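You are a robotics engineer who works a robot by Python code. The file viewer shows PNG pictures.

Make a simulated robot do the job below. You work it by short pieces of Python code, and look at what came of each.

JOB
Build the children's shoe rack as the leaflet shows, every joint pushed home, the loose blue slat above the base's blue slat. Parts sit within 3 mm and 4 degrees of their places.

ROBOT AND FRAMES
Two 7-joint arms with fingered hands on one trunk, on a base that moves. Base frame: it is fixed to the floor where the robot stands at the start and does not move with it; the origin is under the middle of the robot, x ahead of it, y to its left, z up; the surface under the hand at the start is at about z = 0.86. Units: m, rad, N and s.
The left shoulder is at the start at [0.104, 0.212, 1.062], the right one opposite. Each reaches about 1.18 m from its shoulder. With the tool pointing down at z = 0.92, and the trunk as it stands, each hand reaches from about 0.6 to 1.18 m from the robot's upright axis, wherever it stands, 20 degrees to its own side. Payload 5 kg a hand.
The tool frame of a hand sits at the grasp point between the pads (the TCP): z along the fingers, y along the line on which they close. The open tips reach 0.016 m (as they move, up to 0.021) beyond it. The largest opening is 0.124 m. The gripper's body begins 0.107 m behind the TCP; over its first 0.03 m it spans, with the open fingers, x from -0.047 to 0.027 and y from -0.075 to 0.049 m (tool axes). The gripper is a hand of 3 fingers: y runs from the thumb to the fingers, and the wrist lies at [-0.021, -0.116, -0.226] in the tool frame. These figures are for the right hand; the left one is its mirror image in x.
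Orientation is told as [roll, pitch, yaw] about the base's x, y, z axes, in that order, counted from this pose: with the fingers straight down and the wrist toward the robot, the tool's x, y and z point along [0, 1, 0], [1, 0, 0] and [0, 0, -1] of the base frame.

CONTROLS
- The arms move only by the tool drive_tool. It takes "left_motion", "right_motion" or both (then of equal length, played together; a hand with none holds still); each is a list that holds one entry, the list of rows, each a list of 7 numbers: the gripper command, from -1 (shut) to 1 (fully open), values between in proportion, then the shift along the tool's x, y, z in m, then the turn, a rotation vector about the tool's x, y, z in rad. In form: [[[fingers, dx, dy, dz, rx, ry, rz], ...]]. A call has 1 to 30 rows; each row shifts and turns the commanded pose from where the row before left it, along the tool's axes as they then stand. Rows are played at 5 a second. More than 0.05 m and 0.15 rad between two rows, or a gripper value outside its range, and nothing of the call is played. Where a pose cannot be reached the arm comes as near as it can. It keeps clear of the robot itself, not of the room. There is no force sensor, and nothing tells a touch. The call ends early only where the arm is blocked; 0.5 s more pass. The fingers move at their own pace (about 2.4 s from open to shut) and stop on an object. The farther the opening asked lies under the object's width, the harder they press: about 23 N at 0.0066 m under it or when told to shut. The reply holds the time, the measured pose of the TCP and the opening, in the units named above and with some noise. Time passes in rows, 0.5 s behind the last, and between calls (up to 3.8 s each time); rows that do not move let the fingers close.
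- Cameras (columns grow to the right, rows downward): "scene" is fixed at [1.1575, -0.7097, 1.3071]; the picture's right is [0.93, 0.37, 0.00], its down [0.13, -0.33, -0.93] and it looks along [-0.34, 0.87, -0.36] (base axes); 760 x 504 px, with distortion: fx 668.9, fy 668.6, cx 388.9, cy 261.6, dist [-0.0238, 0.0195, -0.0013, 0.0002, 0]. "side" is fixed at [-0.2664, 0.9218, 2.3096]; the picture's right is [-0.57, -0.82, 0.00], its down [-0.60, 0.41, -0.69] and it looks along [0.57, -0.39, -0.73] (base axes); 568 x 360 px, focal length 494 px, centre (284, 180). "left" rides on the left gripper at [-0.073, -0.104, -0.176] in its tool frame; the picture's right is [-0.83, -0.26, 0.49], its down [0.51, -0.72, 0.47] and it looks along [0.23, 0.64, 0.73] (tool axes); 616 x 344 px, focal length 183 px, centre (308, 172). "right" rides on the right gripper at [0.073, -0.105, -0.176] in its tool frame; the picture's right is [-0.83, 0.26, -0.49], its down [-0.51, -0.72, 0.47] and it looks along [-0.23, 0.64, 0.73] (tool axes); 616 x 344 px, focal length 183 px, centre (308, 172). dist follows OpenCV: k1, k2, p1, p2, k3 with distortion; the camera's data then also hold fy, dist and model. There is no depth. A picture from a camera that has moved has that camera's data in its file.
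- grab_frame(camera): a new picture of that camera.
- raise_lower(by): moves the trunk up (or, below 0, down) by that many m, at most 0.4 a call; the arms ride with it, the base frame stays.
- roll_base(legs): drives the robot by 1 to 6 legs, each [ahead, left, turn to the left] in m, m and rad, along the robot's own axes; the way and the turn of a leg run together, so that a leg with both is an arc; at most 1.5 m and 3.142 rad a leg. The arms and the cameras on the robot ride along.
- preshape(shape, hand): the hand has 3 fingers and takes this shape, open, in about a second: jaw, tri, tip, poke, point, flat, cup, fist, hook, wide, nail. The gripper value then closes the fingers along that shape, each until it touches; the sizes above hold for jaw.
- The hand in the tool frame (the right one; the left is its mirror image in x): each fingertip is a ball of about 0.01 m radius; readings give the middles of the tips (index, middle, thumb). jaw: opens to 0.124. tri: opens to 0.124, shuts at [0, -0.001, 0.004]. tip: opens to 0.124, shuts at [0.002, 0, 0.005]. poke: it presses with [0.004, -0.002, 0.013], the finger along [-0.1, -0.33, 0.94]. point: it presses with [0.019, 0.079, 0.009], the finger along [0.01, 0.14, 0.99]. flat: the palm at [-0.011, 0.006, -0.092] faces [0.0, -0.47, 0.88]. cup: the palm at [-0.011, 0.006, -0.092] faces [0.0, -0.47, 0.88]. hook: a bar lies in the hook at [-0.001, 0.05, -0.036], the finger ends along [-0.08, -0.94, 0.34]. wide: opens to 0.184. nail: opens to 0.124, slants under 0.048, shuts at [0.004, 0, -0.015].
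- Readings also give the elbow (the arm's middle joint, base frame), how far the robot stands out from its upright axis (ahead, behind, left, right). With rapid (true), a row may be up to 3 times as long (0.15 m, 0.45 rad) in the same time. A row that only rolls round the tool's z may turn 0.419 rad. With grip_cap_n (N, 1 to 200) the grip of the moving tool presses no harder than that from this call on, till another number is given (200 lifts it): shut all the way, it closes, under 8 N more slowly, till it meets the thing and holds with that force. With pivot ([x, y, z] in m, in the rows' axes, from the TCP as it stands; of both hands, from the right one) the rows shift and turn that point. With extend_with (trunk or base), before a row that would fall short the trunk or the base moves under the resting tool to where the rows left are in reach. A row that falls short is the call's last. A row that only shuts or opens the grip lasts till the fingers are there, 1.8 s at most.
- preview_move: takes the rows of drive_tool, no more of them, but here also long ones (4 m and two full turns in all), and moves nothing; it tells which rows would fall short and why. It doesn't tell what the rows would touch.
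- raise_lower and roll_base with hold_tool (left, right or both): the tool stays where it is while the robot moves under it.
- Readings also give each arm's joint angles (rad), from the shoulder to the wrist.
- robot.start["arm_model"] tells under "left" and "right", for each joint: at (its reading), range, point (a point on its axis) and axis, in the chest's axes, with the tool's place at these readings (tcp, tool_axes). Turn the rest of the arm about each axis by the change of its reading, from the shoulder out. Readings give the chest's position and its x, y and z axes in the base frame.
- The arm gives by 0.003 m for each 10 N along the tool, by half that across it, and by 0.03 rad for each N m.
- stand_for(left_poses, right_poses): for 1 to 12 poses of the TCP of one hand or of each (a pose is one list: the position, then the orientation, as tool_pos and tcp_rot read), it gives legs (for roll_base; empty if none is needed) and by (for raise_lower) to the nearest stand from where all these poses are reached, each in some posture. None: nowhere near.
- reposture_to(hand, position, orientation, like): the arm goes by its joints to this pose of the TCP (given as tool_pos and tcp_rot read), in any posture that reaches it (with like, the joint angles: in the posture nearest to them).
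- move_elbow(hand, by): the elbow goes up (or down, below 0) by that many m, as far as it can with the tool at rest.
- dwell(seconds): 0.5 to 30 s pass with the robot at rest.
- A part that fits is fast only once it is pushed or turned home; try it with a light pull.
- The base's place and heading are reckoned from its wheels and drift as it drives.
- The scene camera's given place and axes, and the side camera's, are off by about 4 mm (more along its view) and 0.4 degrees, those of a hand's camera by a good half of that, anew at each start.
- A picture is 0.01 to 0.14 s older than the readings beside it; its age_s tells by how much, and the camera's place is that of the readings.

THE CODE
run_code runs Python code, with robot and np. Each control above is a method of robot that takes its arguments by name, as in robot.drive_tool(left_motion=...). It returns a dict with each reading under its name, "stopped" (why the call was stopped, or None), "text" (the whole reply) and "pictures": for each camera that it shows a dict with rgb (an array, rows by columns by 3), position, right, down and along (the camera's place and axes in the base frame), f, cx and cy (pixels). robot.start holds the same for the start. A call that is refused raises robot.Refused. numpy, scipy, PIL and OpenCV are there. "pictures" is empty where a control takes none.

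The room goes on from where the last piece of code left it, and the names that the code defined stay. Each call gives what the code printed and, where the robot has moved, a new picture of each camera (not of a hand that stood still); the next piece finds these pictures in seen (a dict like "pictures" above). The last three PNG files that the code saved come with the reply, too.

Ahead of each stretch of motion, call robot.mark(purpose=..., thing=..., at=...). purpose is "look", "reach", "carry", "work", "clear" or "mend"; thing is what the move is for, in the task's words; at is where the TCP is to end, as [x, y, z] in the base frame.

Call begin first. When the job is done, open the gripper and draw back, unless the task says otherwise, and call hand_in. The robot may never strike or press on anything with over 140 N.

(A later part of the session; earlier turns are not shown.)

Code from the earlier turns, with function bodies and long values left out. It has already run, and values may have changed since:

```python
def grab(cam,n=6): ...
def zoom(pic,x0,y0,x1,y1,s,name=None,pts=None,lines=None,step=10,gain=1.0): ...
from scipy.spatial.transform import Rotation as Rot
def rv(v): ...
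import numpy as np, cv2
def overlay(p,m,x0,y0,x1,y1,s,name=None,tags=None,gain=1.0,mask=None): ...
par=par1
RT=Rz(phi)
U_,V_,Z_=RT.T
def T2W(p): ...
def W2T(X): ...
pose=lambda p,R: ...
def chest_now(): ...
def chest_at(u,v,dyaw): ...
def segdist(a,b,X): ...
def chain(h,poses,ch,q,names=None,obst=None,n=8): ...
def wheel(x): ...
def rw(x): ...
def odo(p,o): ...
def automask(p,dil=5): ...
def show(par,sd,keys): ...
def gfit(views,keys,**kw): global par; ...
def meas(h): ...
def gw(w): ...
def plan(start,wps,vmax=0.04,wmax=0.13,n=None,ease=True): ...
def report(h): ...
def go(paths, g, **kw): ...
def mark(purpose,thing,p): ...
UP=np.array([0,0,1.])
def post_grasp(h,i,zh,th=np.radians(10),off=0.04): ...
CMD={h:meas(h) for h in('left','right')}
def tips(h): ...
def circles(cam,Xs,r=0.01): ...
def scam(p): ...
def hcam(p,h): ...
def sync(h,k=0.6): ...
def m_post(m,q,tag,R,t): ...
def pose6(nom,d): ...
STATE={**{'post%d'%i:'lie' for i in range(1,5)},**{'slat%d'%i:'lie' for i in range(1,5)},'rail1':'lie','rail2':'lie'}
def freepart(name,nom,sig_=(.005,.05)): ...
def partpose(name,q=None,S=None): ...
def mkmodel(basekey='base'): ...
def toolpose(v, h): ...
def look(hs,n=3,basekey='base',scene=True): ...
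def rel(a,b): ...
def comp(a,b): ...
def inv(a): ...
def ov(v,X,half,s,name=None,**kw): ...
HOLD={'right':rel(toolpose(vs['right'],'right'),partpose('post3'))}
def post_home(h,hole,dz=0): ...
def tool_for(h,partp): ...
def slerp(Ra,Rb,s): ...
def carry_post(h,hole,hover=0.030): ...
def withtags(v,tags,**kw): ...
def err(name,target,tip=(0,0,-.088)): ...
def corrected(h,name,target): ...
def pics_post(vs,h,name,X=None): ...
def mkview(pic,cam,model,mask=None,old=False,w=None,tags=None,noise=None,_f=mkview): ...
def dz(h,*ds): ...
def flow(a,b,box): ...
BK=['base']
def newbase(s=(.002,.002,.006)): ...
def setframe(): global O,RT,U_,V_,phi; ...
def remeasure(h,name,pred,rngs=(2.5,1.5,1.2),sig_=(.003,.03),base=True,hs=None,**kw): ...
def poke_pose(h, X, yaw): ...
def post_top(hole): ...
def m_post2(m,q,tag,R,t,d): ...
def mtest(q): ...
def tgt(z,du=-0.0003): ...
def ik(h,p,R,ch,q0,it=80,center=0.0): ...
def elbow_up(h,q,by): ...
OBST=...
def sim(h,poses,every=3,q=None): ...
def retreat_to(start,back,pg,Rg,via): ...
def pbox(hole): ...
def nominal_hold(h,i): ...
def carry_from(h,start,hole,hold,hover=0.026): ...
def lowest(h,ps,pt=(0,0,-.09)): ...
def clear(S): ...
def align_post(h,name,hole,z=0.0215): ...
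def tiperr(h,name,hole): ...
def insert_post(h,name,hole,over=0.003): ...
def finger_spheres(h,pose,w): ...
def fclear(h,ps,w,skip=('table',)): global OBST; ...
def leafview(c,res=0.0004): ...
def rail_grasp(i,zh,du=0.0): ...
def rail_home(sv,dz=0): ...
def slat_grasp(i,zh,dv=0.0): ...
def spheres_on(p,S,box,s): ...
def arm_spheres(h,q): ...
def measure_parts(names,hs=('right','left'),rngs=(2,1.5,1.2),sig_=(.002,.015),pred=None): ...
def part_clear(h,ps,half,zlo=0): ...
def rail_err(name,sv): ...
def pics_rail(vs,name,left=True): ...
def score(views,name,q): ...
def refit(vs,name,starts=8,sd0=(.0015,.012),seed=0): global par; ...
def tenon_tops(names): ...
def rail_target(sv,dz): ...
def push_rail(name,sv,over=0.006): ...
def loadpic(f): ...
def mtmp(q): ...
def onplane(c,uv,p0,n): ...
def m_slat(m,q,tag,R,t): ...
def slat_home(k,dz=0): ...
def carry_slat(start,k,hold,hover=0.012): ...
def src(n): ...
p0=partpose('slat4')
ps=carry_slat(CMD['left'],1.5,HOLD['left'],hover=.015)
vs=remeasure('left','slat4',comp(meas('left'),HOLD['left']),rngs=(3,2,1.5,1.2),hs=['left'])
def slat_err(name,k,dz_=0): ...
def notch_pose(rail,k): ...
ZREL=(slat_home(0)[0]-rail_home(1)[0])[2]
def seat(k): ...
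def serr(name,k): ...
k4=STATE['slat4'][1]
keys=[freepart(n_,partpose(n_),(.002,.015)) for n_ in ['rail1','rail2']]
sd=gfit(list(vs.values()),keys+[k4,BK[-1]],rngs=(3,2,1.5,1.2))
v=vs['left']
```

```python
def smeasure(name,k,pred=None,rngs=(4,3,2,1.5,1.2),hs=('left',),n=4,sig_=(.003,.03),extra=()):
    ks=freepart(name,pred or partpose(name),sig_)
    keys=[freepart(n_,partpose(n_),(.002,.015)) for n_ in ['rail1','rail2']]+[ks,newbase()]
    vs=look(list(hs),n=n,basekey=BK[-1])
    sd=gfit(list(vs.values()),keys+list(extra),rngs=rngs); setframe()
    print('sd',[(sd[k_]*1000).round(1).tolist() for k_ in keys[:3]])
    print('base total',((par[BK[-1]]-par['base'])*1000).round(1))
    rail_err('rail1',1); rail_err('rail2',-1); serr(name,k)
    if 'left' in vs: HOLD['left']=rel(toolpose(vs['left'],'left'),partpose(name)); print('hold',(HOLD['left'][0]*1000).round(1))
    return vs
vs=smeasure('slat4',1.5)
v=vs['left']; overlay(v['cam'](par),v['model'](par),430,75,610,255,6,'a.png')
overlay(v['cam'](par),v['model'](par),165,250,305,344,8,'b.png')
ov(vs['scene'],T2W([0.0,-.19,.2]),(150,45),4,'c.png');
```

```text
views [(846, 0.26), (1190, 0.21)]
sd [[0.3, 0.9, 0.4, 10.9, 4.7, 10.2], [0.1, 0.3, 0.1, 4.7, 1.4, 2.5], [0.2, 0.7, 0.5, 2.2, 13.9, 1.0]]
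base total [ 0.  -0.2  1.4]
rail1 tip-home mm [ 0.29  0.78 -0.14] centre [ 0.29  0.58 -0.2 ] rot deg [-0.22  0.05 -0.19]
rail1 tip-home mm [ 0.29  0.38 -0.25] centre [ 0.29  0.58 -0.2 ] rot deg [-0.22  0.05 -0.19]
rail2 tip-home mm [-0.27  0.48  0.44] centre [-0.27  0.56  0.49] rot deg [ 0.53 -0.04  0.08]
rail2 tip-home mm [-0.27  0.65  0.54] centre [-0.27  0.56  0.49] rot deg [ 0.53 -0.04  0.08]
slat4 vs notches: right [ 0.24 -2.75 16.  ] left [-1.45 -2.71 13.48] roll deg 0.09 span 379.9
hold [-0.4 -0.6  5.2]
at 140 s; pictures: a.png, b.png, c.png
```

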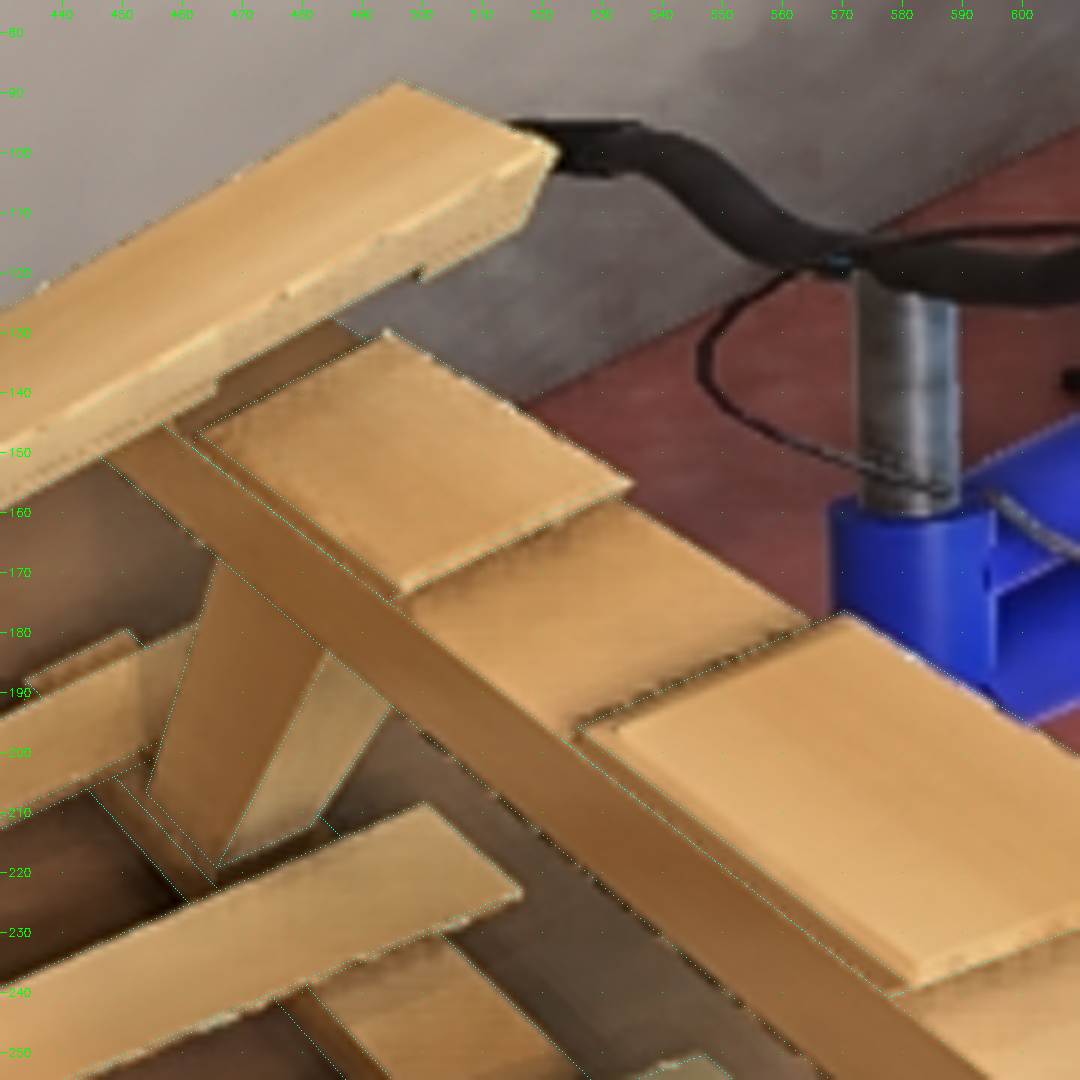

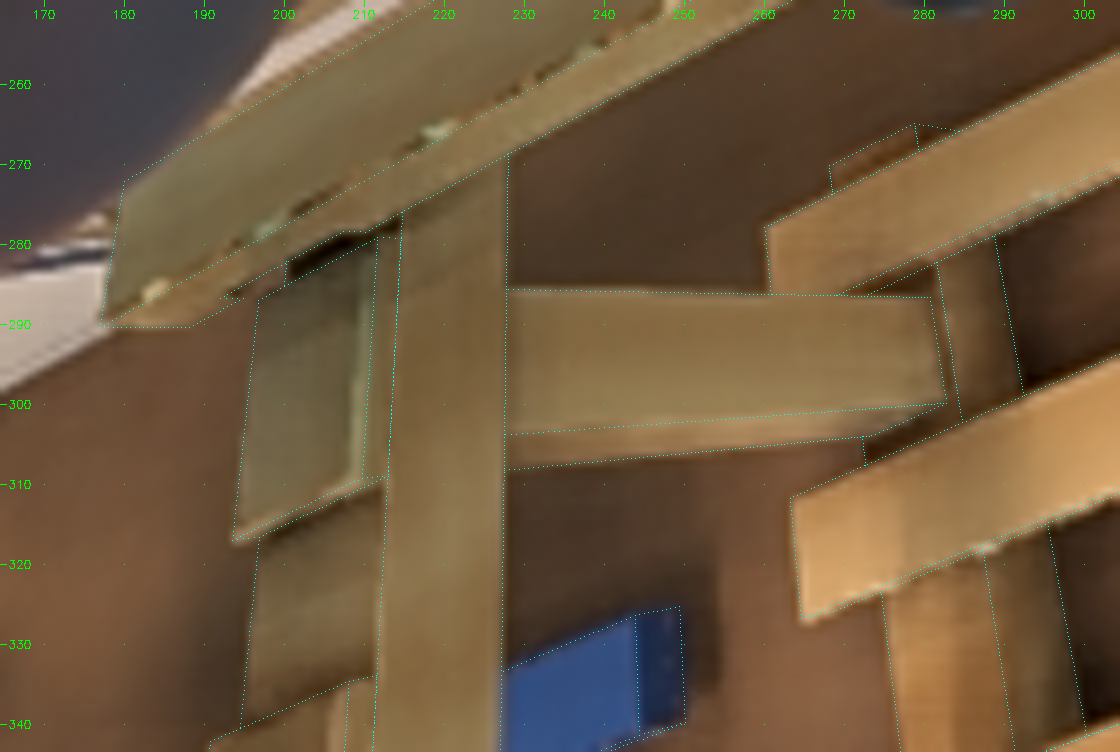

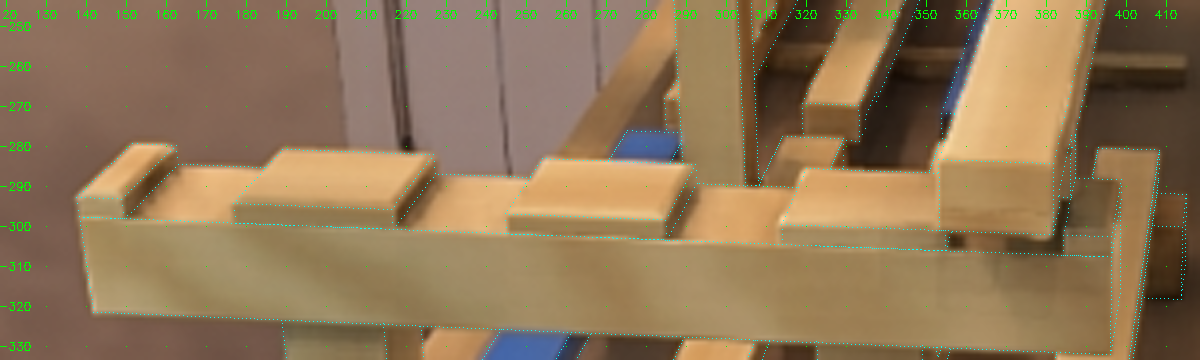

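```python
def to_seat(name,k,dz_,off=(0,0)):
    s=seat(k)[0]; return corrected('left',name,(s[0]+UP*dz_+U_*off[0]+V_*off[1],s[1]))
tg=to_seat('slat4',1.5,0.008); d0=(partpose('slat4'),CMD['left'])
h0=rel(CMD['left'],partpose('slat4'))
go({'left':[tg,tg]},{'left':-1})
vs=smeasure('slat4',1.5,pred=comp(CMD['left'],h0),rngs=(2.5,2,1.5,1.2))
v=vs['left']; overlay(v['cam'](par),v['model'](par),430,75,610,255,6,'a.png')
overlay(v['cam'](par),v['model'](par),165,250,305,344,8,'b.png')
ov(vs['scene'],T2W([0.09,-.19,.2]),(60,45),8,'c.png');
```

```text
["left joints allow a turn about the tool's z of: [4.014, -1.92]"]
left t 141.0 tcp(T) [ 92.1   0.7 209.5] meas-cmd mm [-1.  -0.7 -1.8] mrad [ 2.7 -3.8 -0.7] w 0.0197 elb [-0.11  0.43  0.28] q [ 1.84  0.38 -1.17  1.87  0.81 -1.78  1.24]
views [(816, 0.26), (1199, 0.2)]
sd [[0.3, 0.8, 0.4, 10.5, 4.6, 10.0], [0.1, 0.3, 0.1, 4.9, 1.4, 2.5], [0.2, 0.5, 0.5, 2.2, 14.6, 1.1]]
base total [-0.  -0.2  1.4]
rail1 tip-home mm [ 0.36  0.9  -0.2 ] centre [ 0.36  0.59 -0.24] rot deg [-0.3   0.03 -0.29]
rail1 tip-home mm [ 0.35  0.29 -0.27] centre [ 0.36  0.59 -0.24] rot deg [-0.3   0.03 -0.29]
rail2 tip-home mm [ 0.03 -0.86  1.03] centre [ 0.02 -1.11  1.24] rot deg [ 0.61 -0.2  -0.23]
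rail2 tip-home mm [ 0.02 -1.35  1.45] centre [ 0.02 -1.11  1.24] rot deg [ 0.61 -0.2  -0.23]
slat4 vs notches: right [1.14 1.82 6.81] left [ 0.21 -0.23  8.82] roll deg -0.11 span 382.0
hold [ 0.5 -0.1  3.8]
at 141 s; pictures: scene, left, side, a.png, b.png, c.png
```

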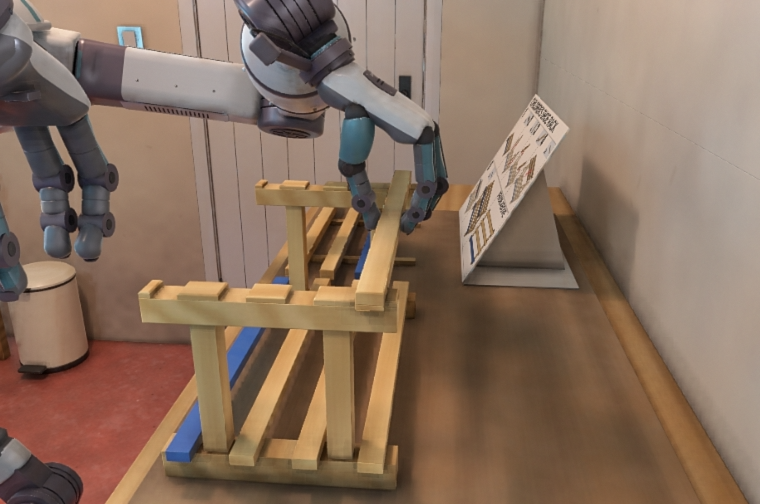

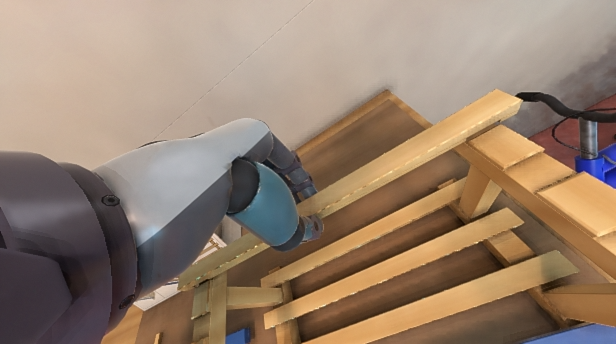

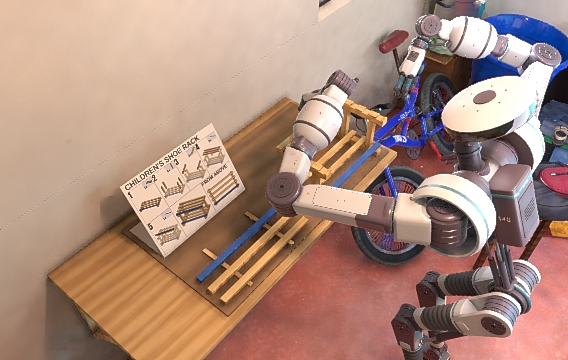

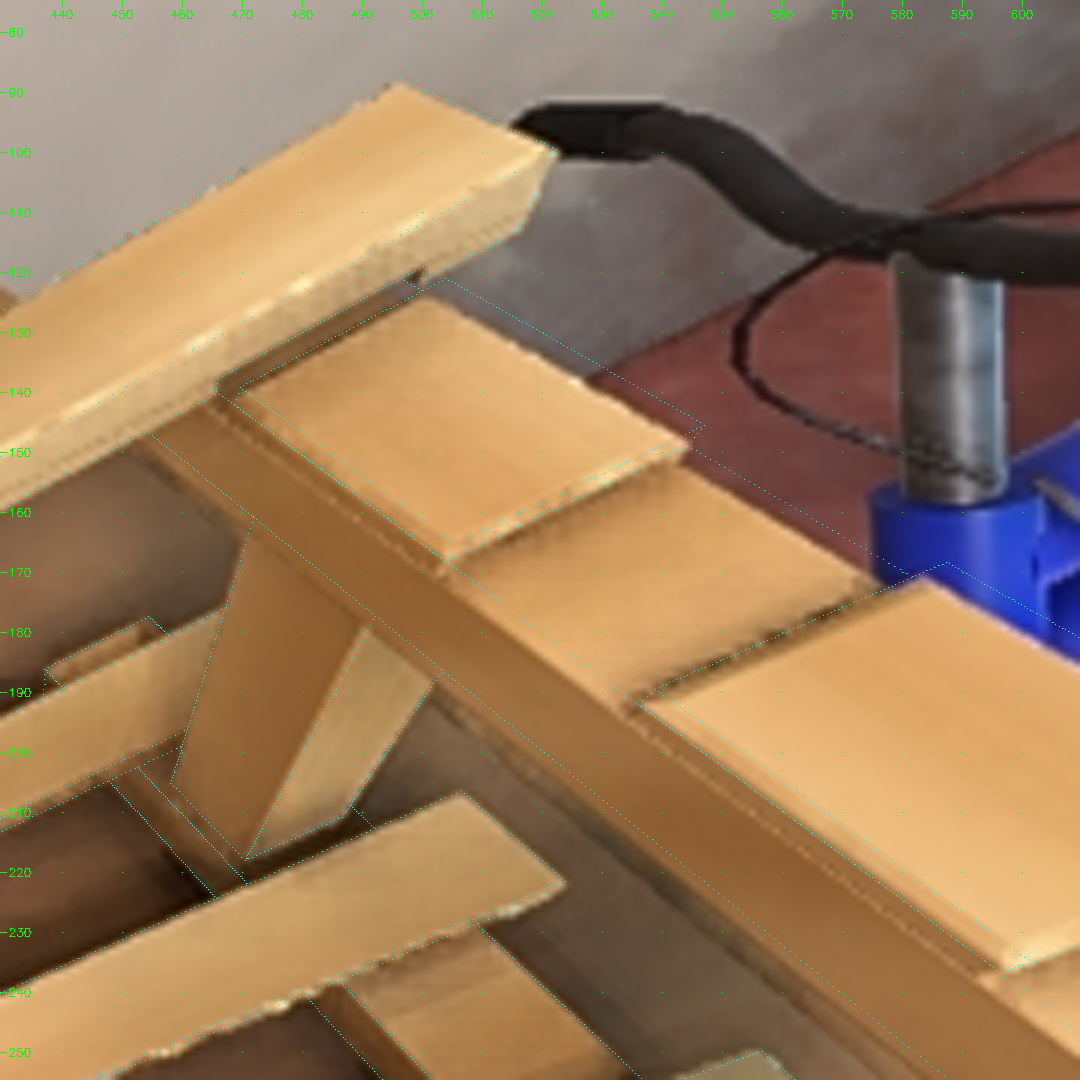

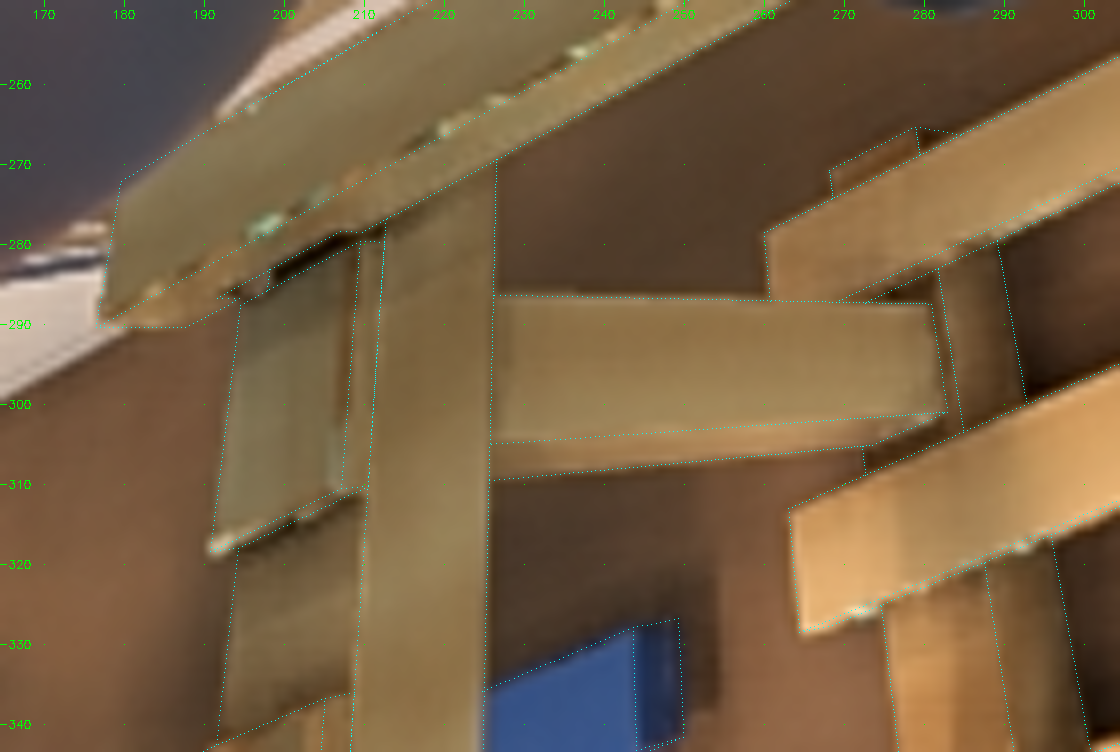

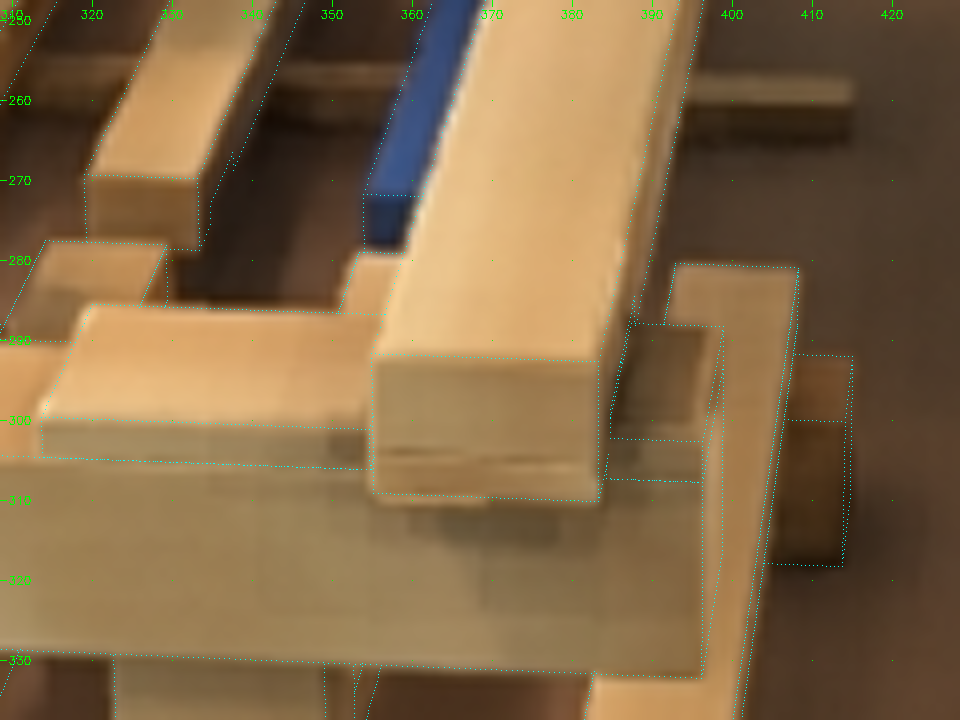

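```python
def resolve(vs,name,k,rngs=(4,3,2,1.5,1.2),zero=('rail1','rail2')):
    for n_ in zero: par[STATE[n_][1]]=np.zeros(6)
    keys=[STATE[n_][1] for n_ in ['rail1','rail2',name]]+[BK[-1]]
    sd=gfit(list(vs.values()),keys,rngs=rngs); setframe()
    rail_err('rail1',1); rail_err('rail2',-1); serr(name,k)
    if 'left' in vs: HOLD['left']=rel(toolpose(vs['left'],'left'),partpose(name)); print('hold',(HOLD['left'][0]*1000).round(1))
resolve(vs,'slat4',1.5)
v=vs['left']; overlay(v['cam'](par),v['model'](par),430,75,610,255,6,'a.png')
zoom(v['cam'](par),440,95,530,165,12,'b.png')
zoom(v['cam'](par),170,255,240,305,14,'c.png');
```

```text
views [(854, 0.25), (1205, 0.21)]
rail1 tip-home mm [ 0.35  1.09 -0.23] centre [ 0.35  0.81 -0.24] rot deg [-0.27  0.01 -0.26]
rail1 tip-home mm [ 0.35  0.53 -0.25] centre [ 0.35  0.81 -0.24] rot deg [-0.27  0.01 -0.26]
rail2 tip-home mm [-0.45  0.57  0.39] centre [-0.45  0.61  0.47] rot deg [ 0.59 -0.08  0.04]
rail2 tip-home mm [-0.45  0.66  0.55] centre [-0.45  0.61  0.47] rot deg [ 0.59 -0.08  0.04]
slat4 vs notches: right [ 1.48 -0.44  7.86] left [ 0.31 -0.56  8.73] roll deg 0.05 span 380.1
hold [ 0.5 -0.   4. ]
at 141 s; pictures: a.png, b.png, c.png
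```

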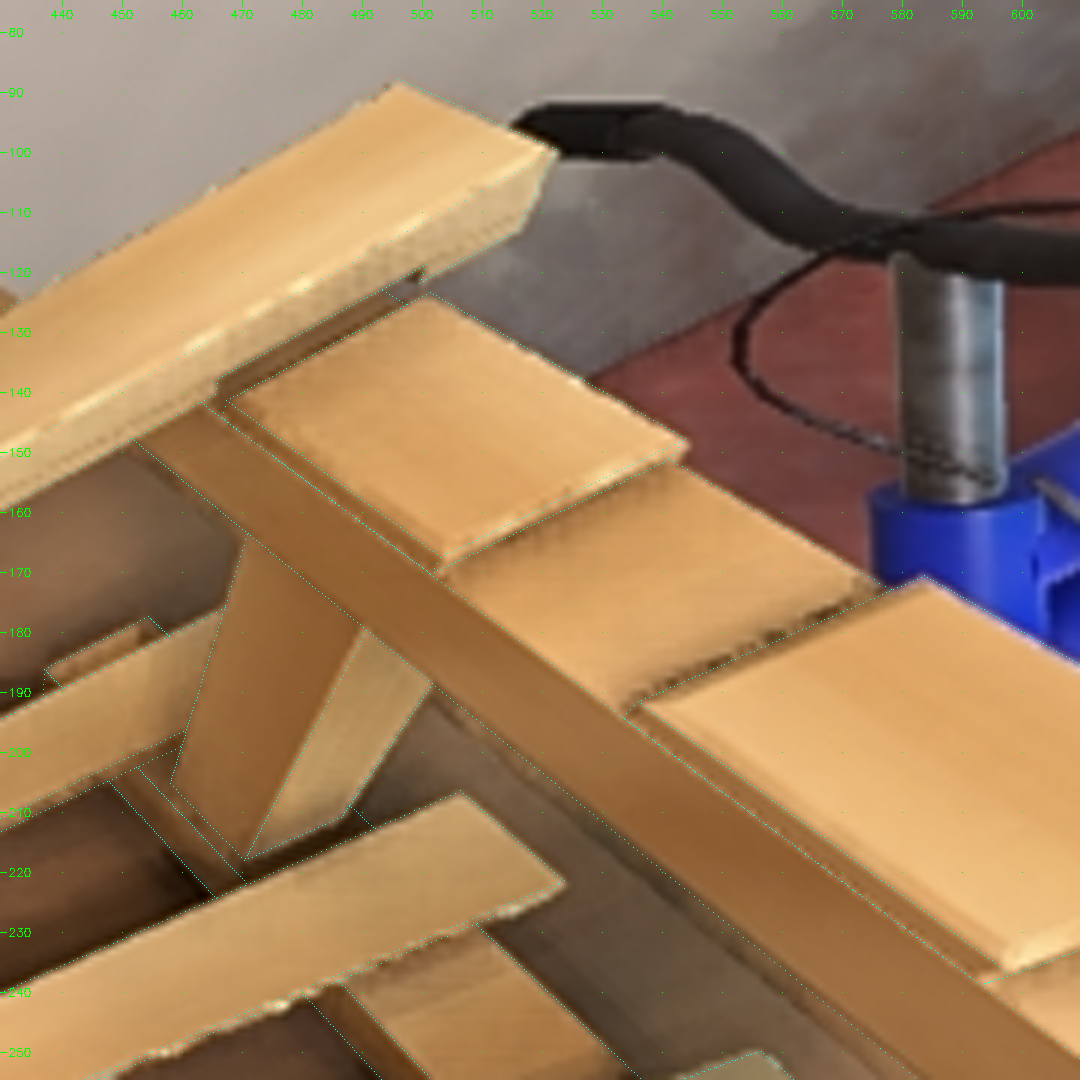

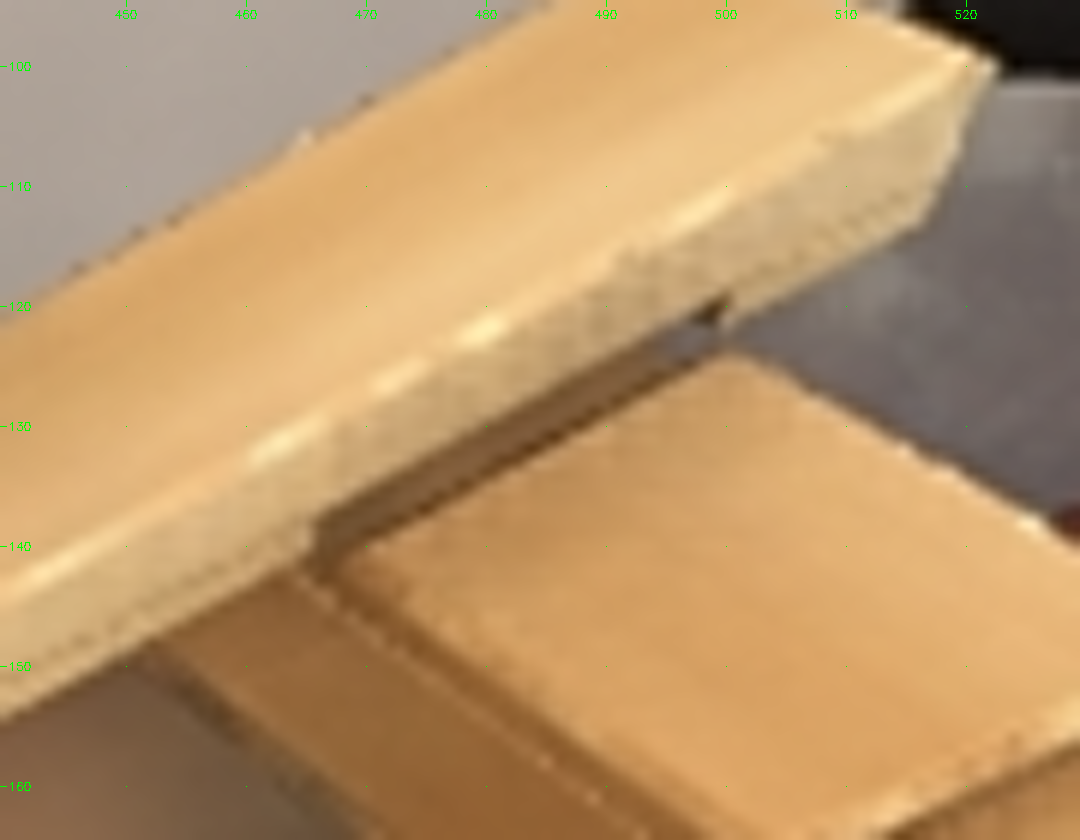

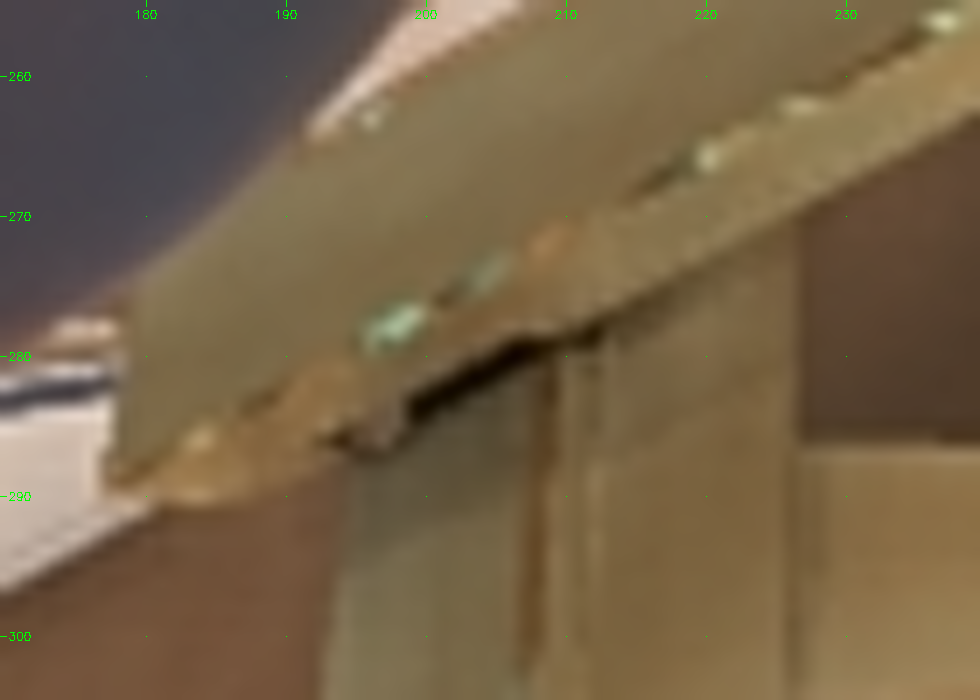

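```python
h0=rel(CMD['left'],partpose('slat4'))
tg=to_seat('slat4',1.5,0.0)
mark('work','plain slat',tg[0])
at=lambda d:(tg[0]+UP*d,tg[1])
go({'left':[at(.007),at(.004),at(0),at(-.003)]},{'left':-1})
vs=smeasure('slat4',1.5,pred=(seat(1.5)[0][0]+UP*.001,seat(1.5)[0][1]))
v=vs['left']; overlay(v['cam'](par),v['model'](par),430,75,610,255,6,'a.png')
overlay(v['cam'](par),v['model'](par),165,250,305,344,8,'b.png')
ov(vs['scene'],T2W([0.09,-.19,.2]),(60,45),8,'c.png');
```

```text
["left joints allow a turn about the tool's z of: [4.014, -1.92]"]
left t 142.3 tcp(T) [ 92.3   0.8 203.5] meas-cmd mm [ 0.2 -1.2  3.5] mrad [ 4.  -6.   2.4] w 0.0186 elb [-0.11  0.43  0.28] q [ 1.83  0.39 -1.17  1.88  0.8  -1.78  1.24]
views [(831, 0.27), (1195, 0.23)]
sd [[0.4, 0.9, 0.4, 11.4, 4.9, 10.4], [0.1, 0.3, 0.1, 4.7, 1.3, 2.6], [0.2, 0.5, 0.5, 2.6, 15.3, 1.2]]
base total [ 0.  -0.2  1.4]
rail1 tip-home mm [-0.1   0.89  2.  ] centre [-0.11  0.3   0.96] rot deg [-0.27  0.98 -0.55]
rail1 tip-home mm [-0.12 -0.28 -0.09] centre [-0.11  0.3   0.96] rot deg [-0.27  0.98 -0.55]
rail2 tip-home mm [-0.6   0.36  2.64] centre [-0.61  0.99  1.68] rot deg [0.68 0.91 0.59]
rail2 tip-home mm [-0.63  1.62  0.71] centre [-0.61  0.99  1.68] rot deg [0.68 0.91 0.59]
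slat4 vs notches: right [ 0.07 -0.14 -0.82] left [-0.33  1.89  5.05] roll deg -0.46 span 377.9
hold [ 1.6 -1.   5.1]
at 142 s; pictures: scene, left, side, a.png, b.png, c.png
```

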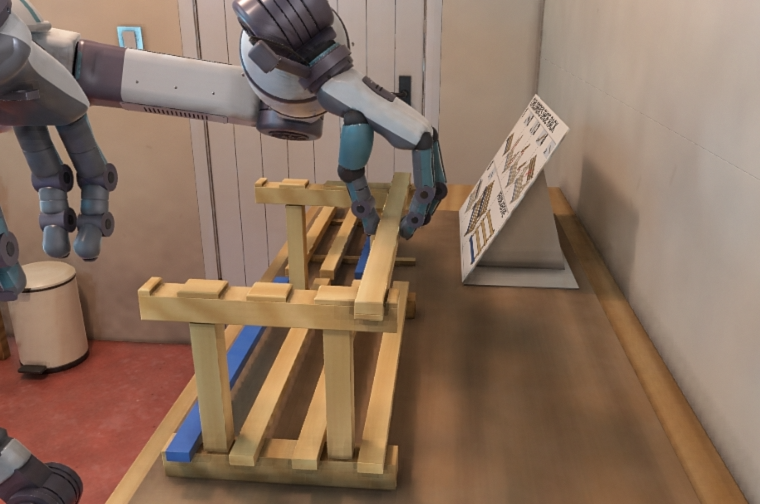

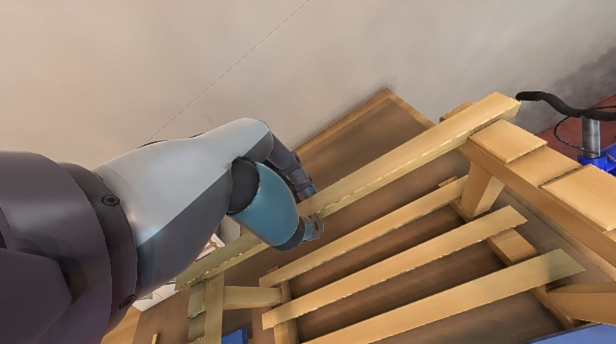

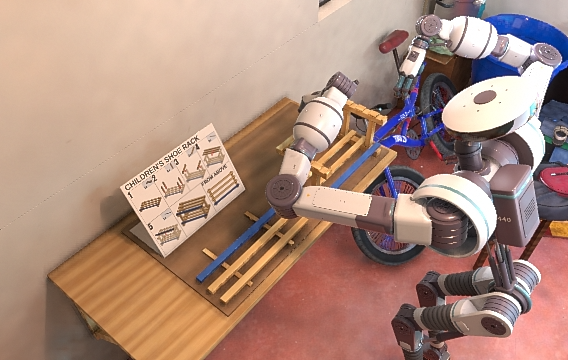

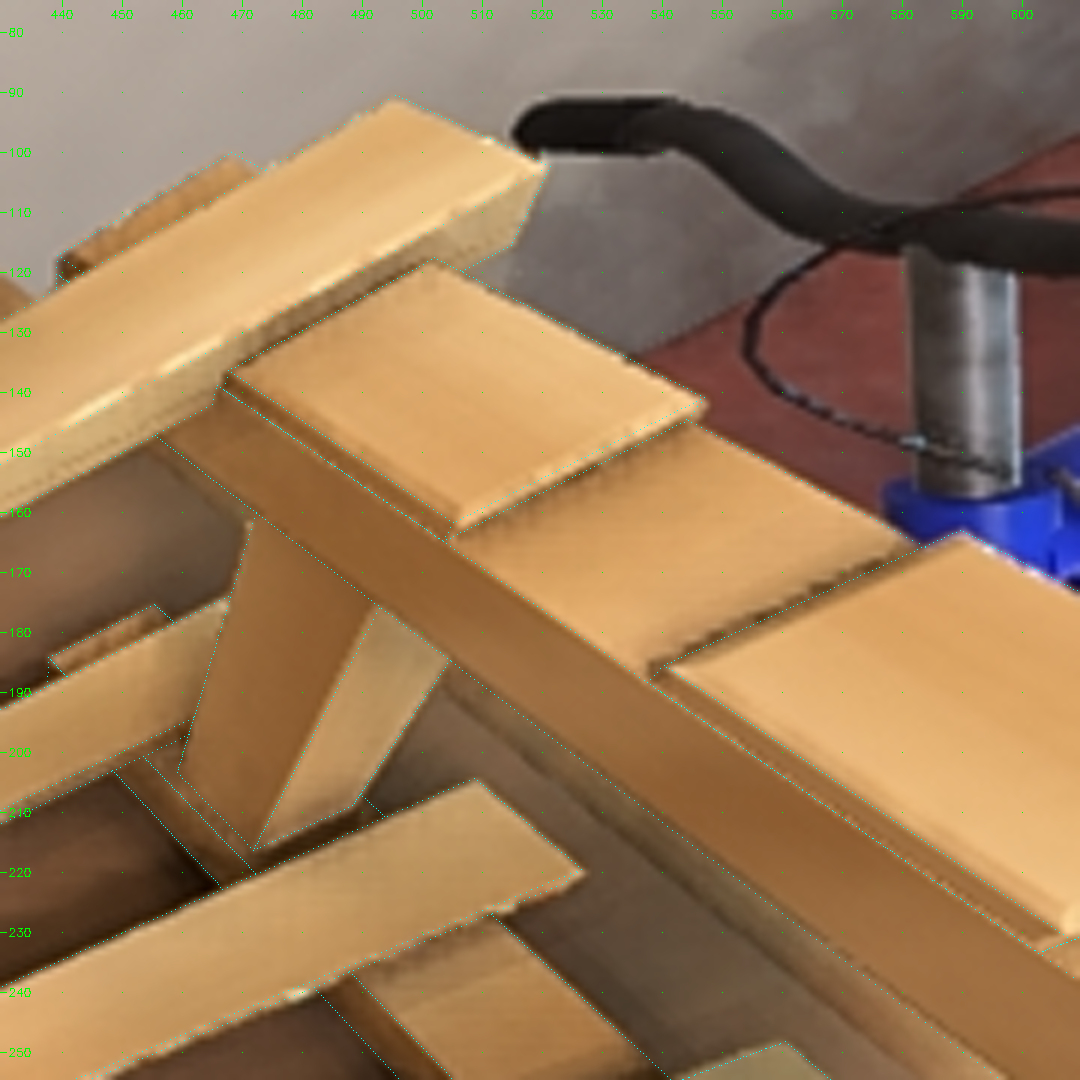

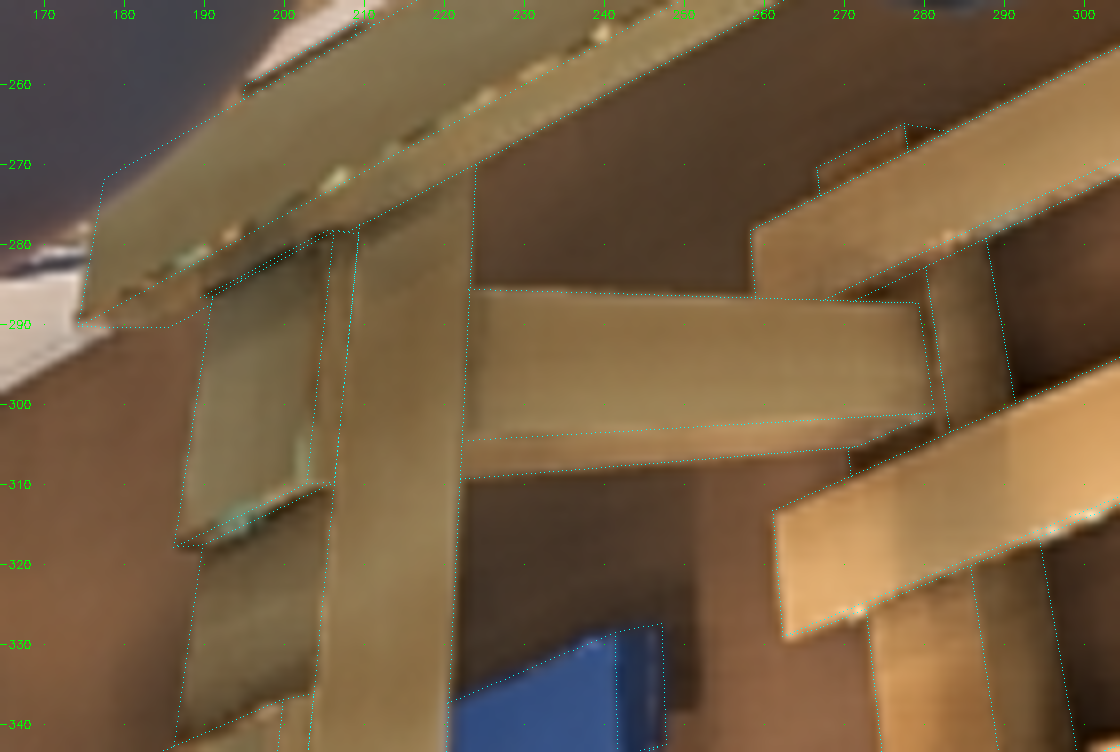

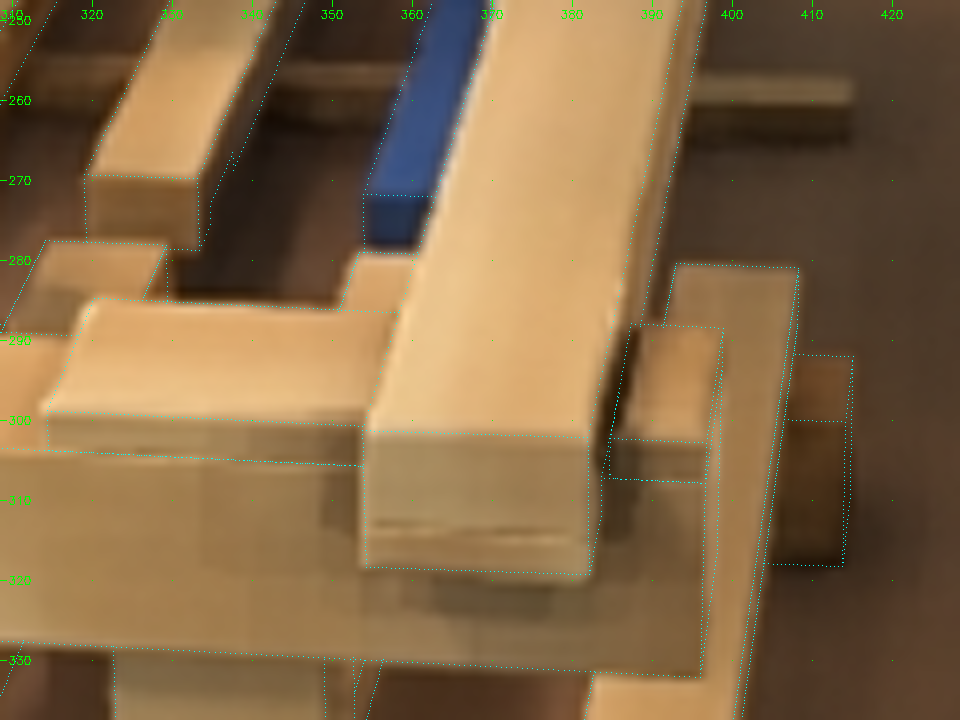

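```python
pL=grab('left',8); pS=grab('scene',8)
zoom(pL,165,250,240,310,14,'a.png',gain=1.5)
zoom(pS,355,160,425,215,14,'b.png',gain=1.3)
ov(vs['scene'],T2W([0.0,.19,.19]),(90,40),7,'c.png');
```

```text
at 142 s; pictures: a.png, b.png, c.png
```

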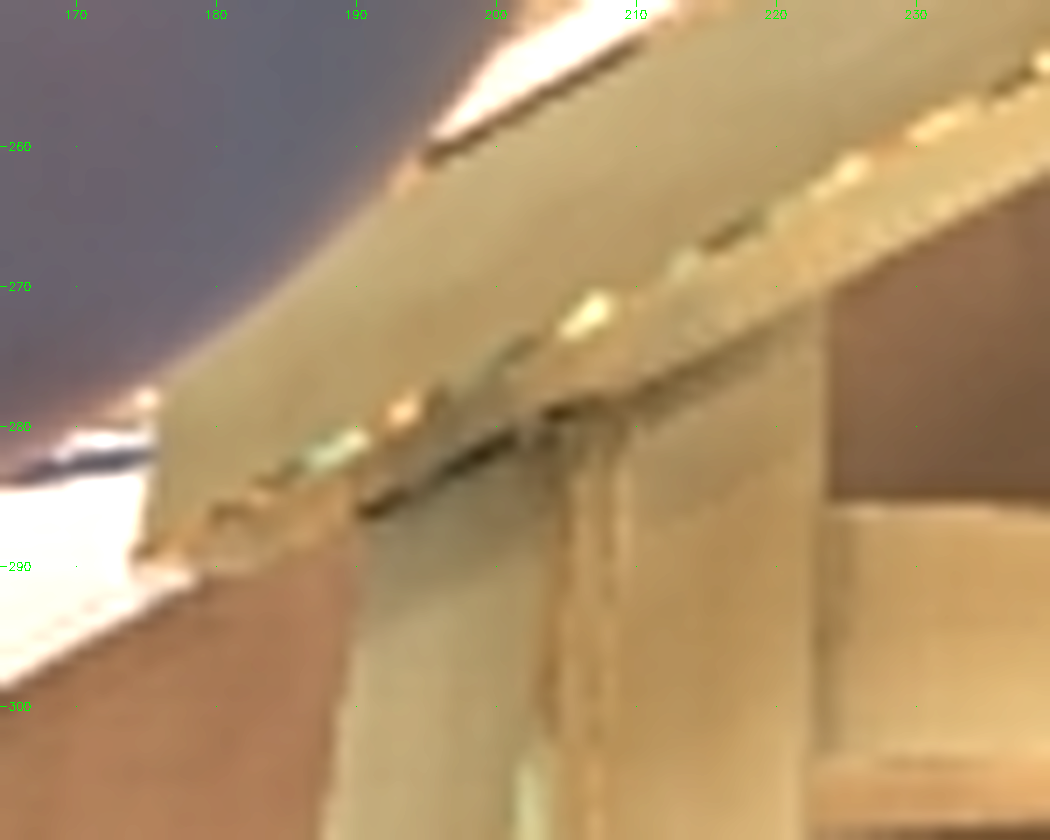

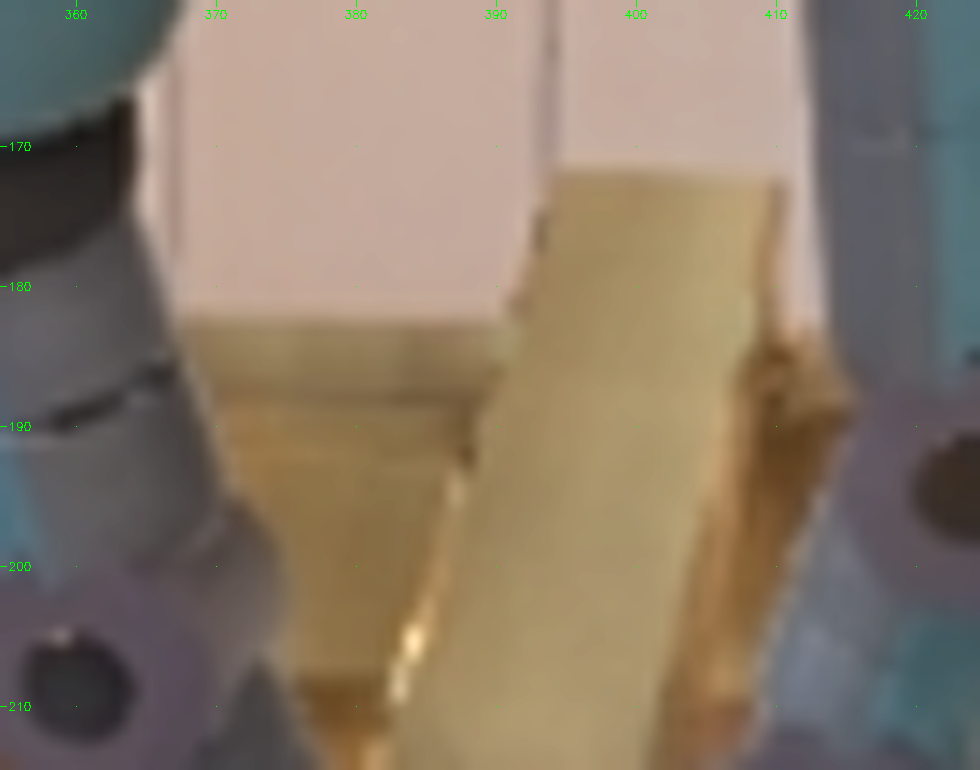

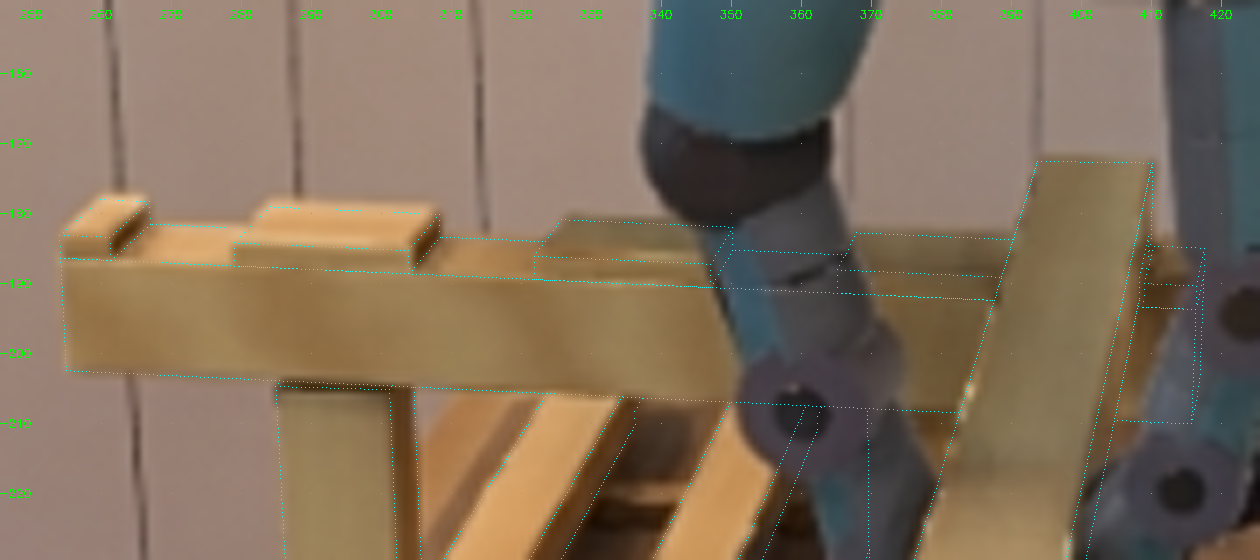

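```python
mark('mend','plain slat',tg[0])
a2=lambda d,dv,rx=0:(tg[0]+UP*d+V_*dv,rv(U_*rx)@tg[1])
go({'left':[a2(0,-.0012),a2(0,-.0028,-.002),a2(-.001,-.003,-.004),a2(-.002,-.0012,-.004)]},{'left':-1})
vs=smeasure('slat4',1.5,pred=(seat(1.5)[0][0]+UP*.001,seat(1.5)[0][1]))
v=vs['left']; overlay(v['cam'](par),v['model'](par),430,75,610,255,5,'a.png')
overlay(v['cam'](par),v['model'](par),165,250,305,344,8,'b.png')
ov(vs['scene'],T2W([0.0,.19,.19]),(90,40),7,'c.png');
```

```text
["left joints allow a turn about the tool's z of: [4.014, -1.92]"]
left t 143.4 tcp(T) [ 91.1   0.6 204.3] meas-cmd mm [-1.  -0.2  3.3] mrad [ 5.  -1.9  2.4] w 0.0186 elb [-0.11  0.43  0.28] q [ 1.83  0.38 -1.17  1.87  0.8  -1.78  1.24]
views [(836, 0.26), (1180, 0.22)]
sd [[0.4, 0.9, 0.4, 11.3, 5.0, 10.6], [0.1, 0.3, 0.1, 4.7, 1.3, 2.5], [0.2, 0.4, 0.5, 2.5, 14.6, 1.2]]
base total [-0.  -0.2  1.4]
rail1 tip-home mm [0.2  0.29 1.9 ] centre [ 0.18 -0.31  0.66] rot deg [-0.    1.16 -0.56]
rail1 tip-home mm [ 0.17 -0.9  -0.58] centre [ 0.18 -0.31  0.66] rot deg [-0.    1.16 -0.56]
rail2 tip-home mm [-0.53  0.7   2.56] centre [-0.53  0.95  1.63] rot deg [1.26 0.87 0.22]
rail2 tip-home mm [-0.54  1.19  0.7 ] centre [-0.53  0.95  1.63] rot deg [1.26 0.87 0.22]
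slat4 vs notches: right [ 0.13 -0.61 -0.84] left [-0.49  1.27  6.12] roll deg -0.34 span 378.1
hold [-0.7  1.3  5.3]
at 143 s; pictures: scene, side, a.png, b.png, c.png
```

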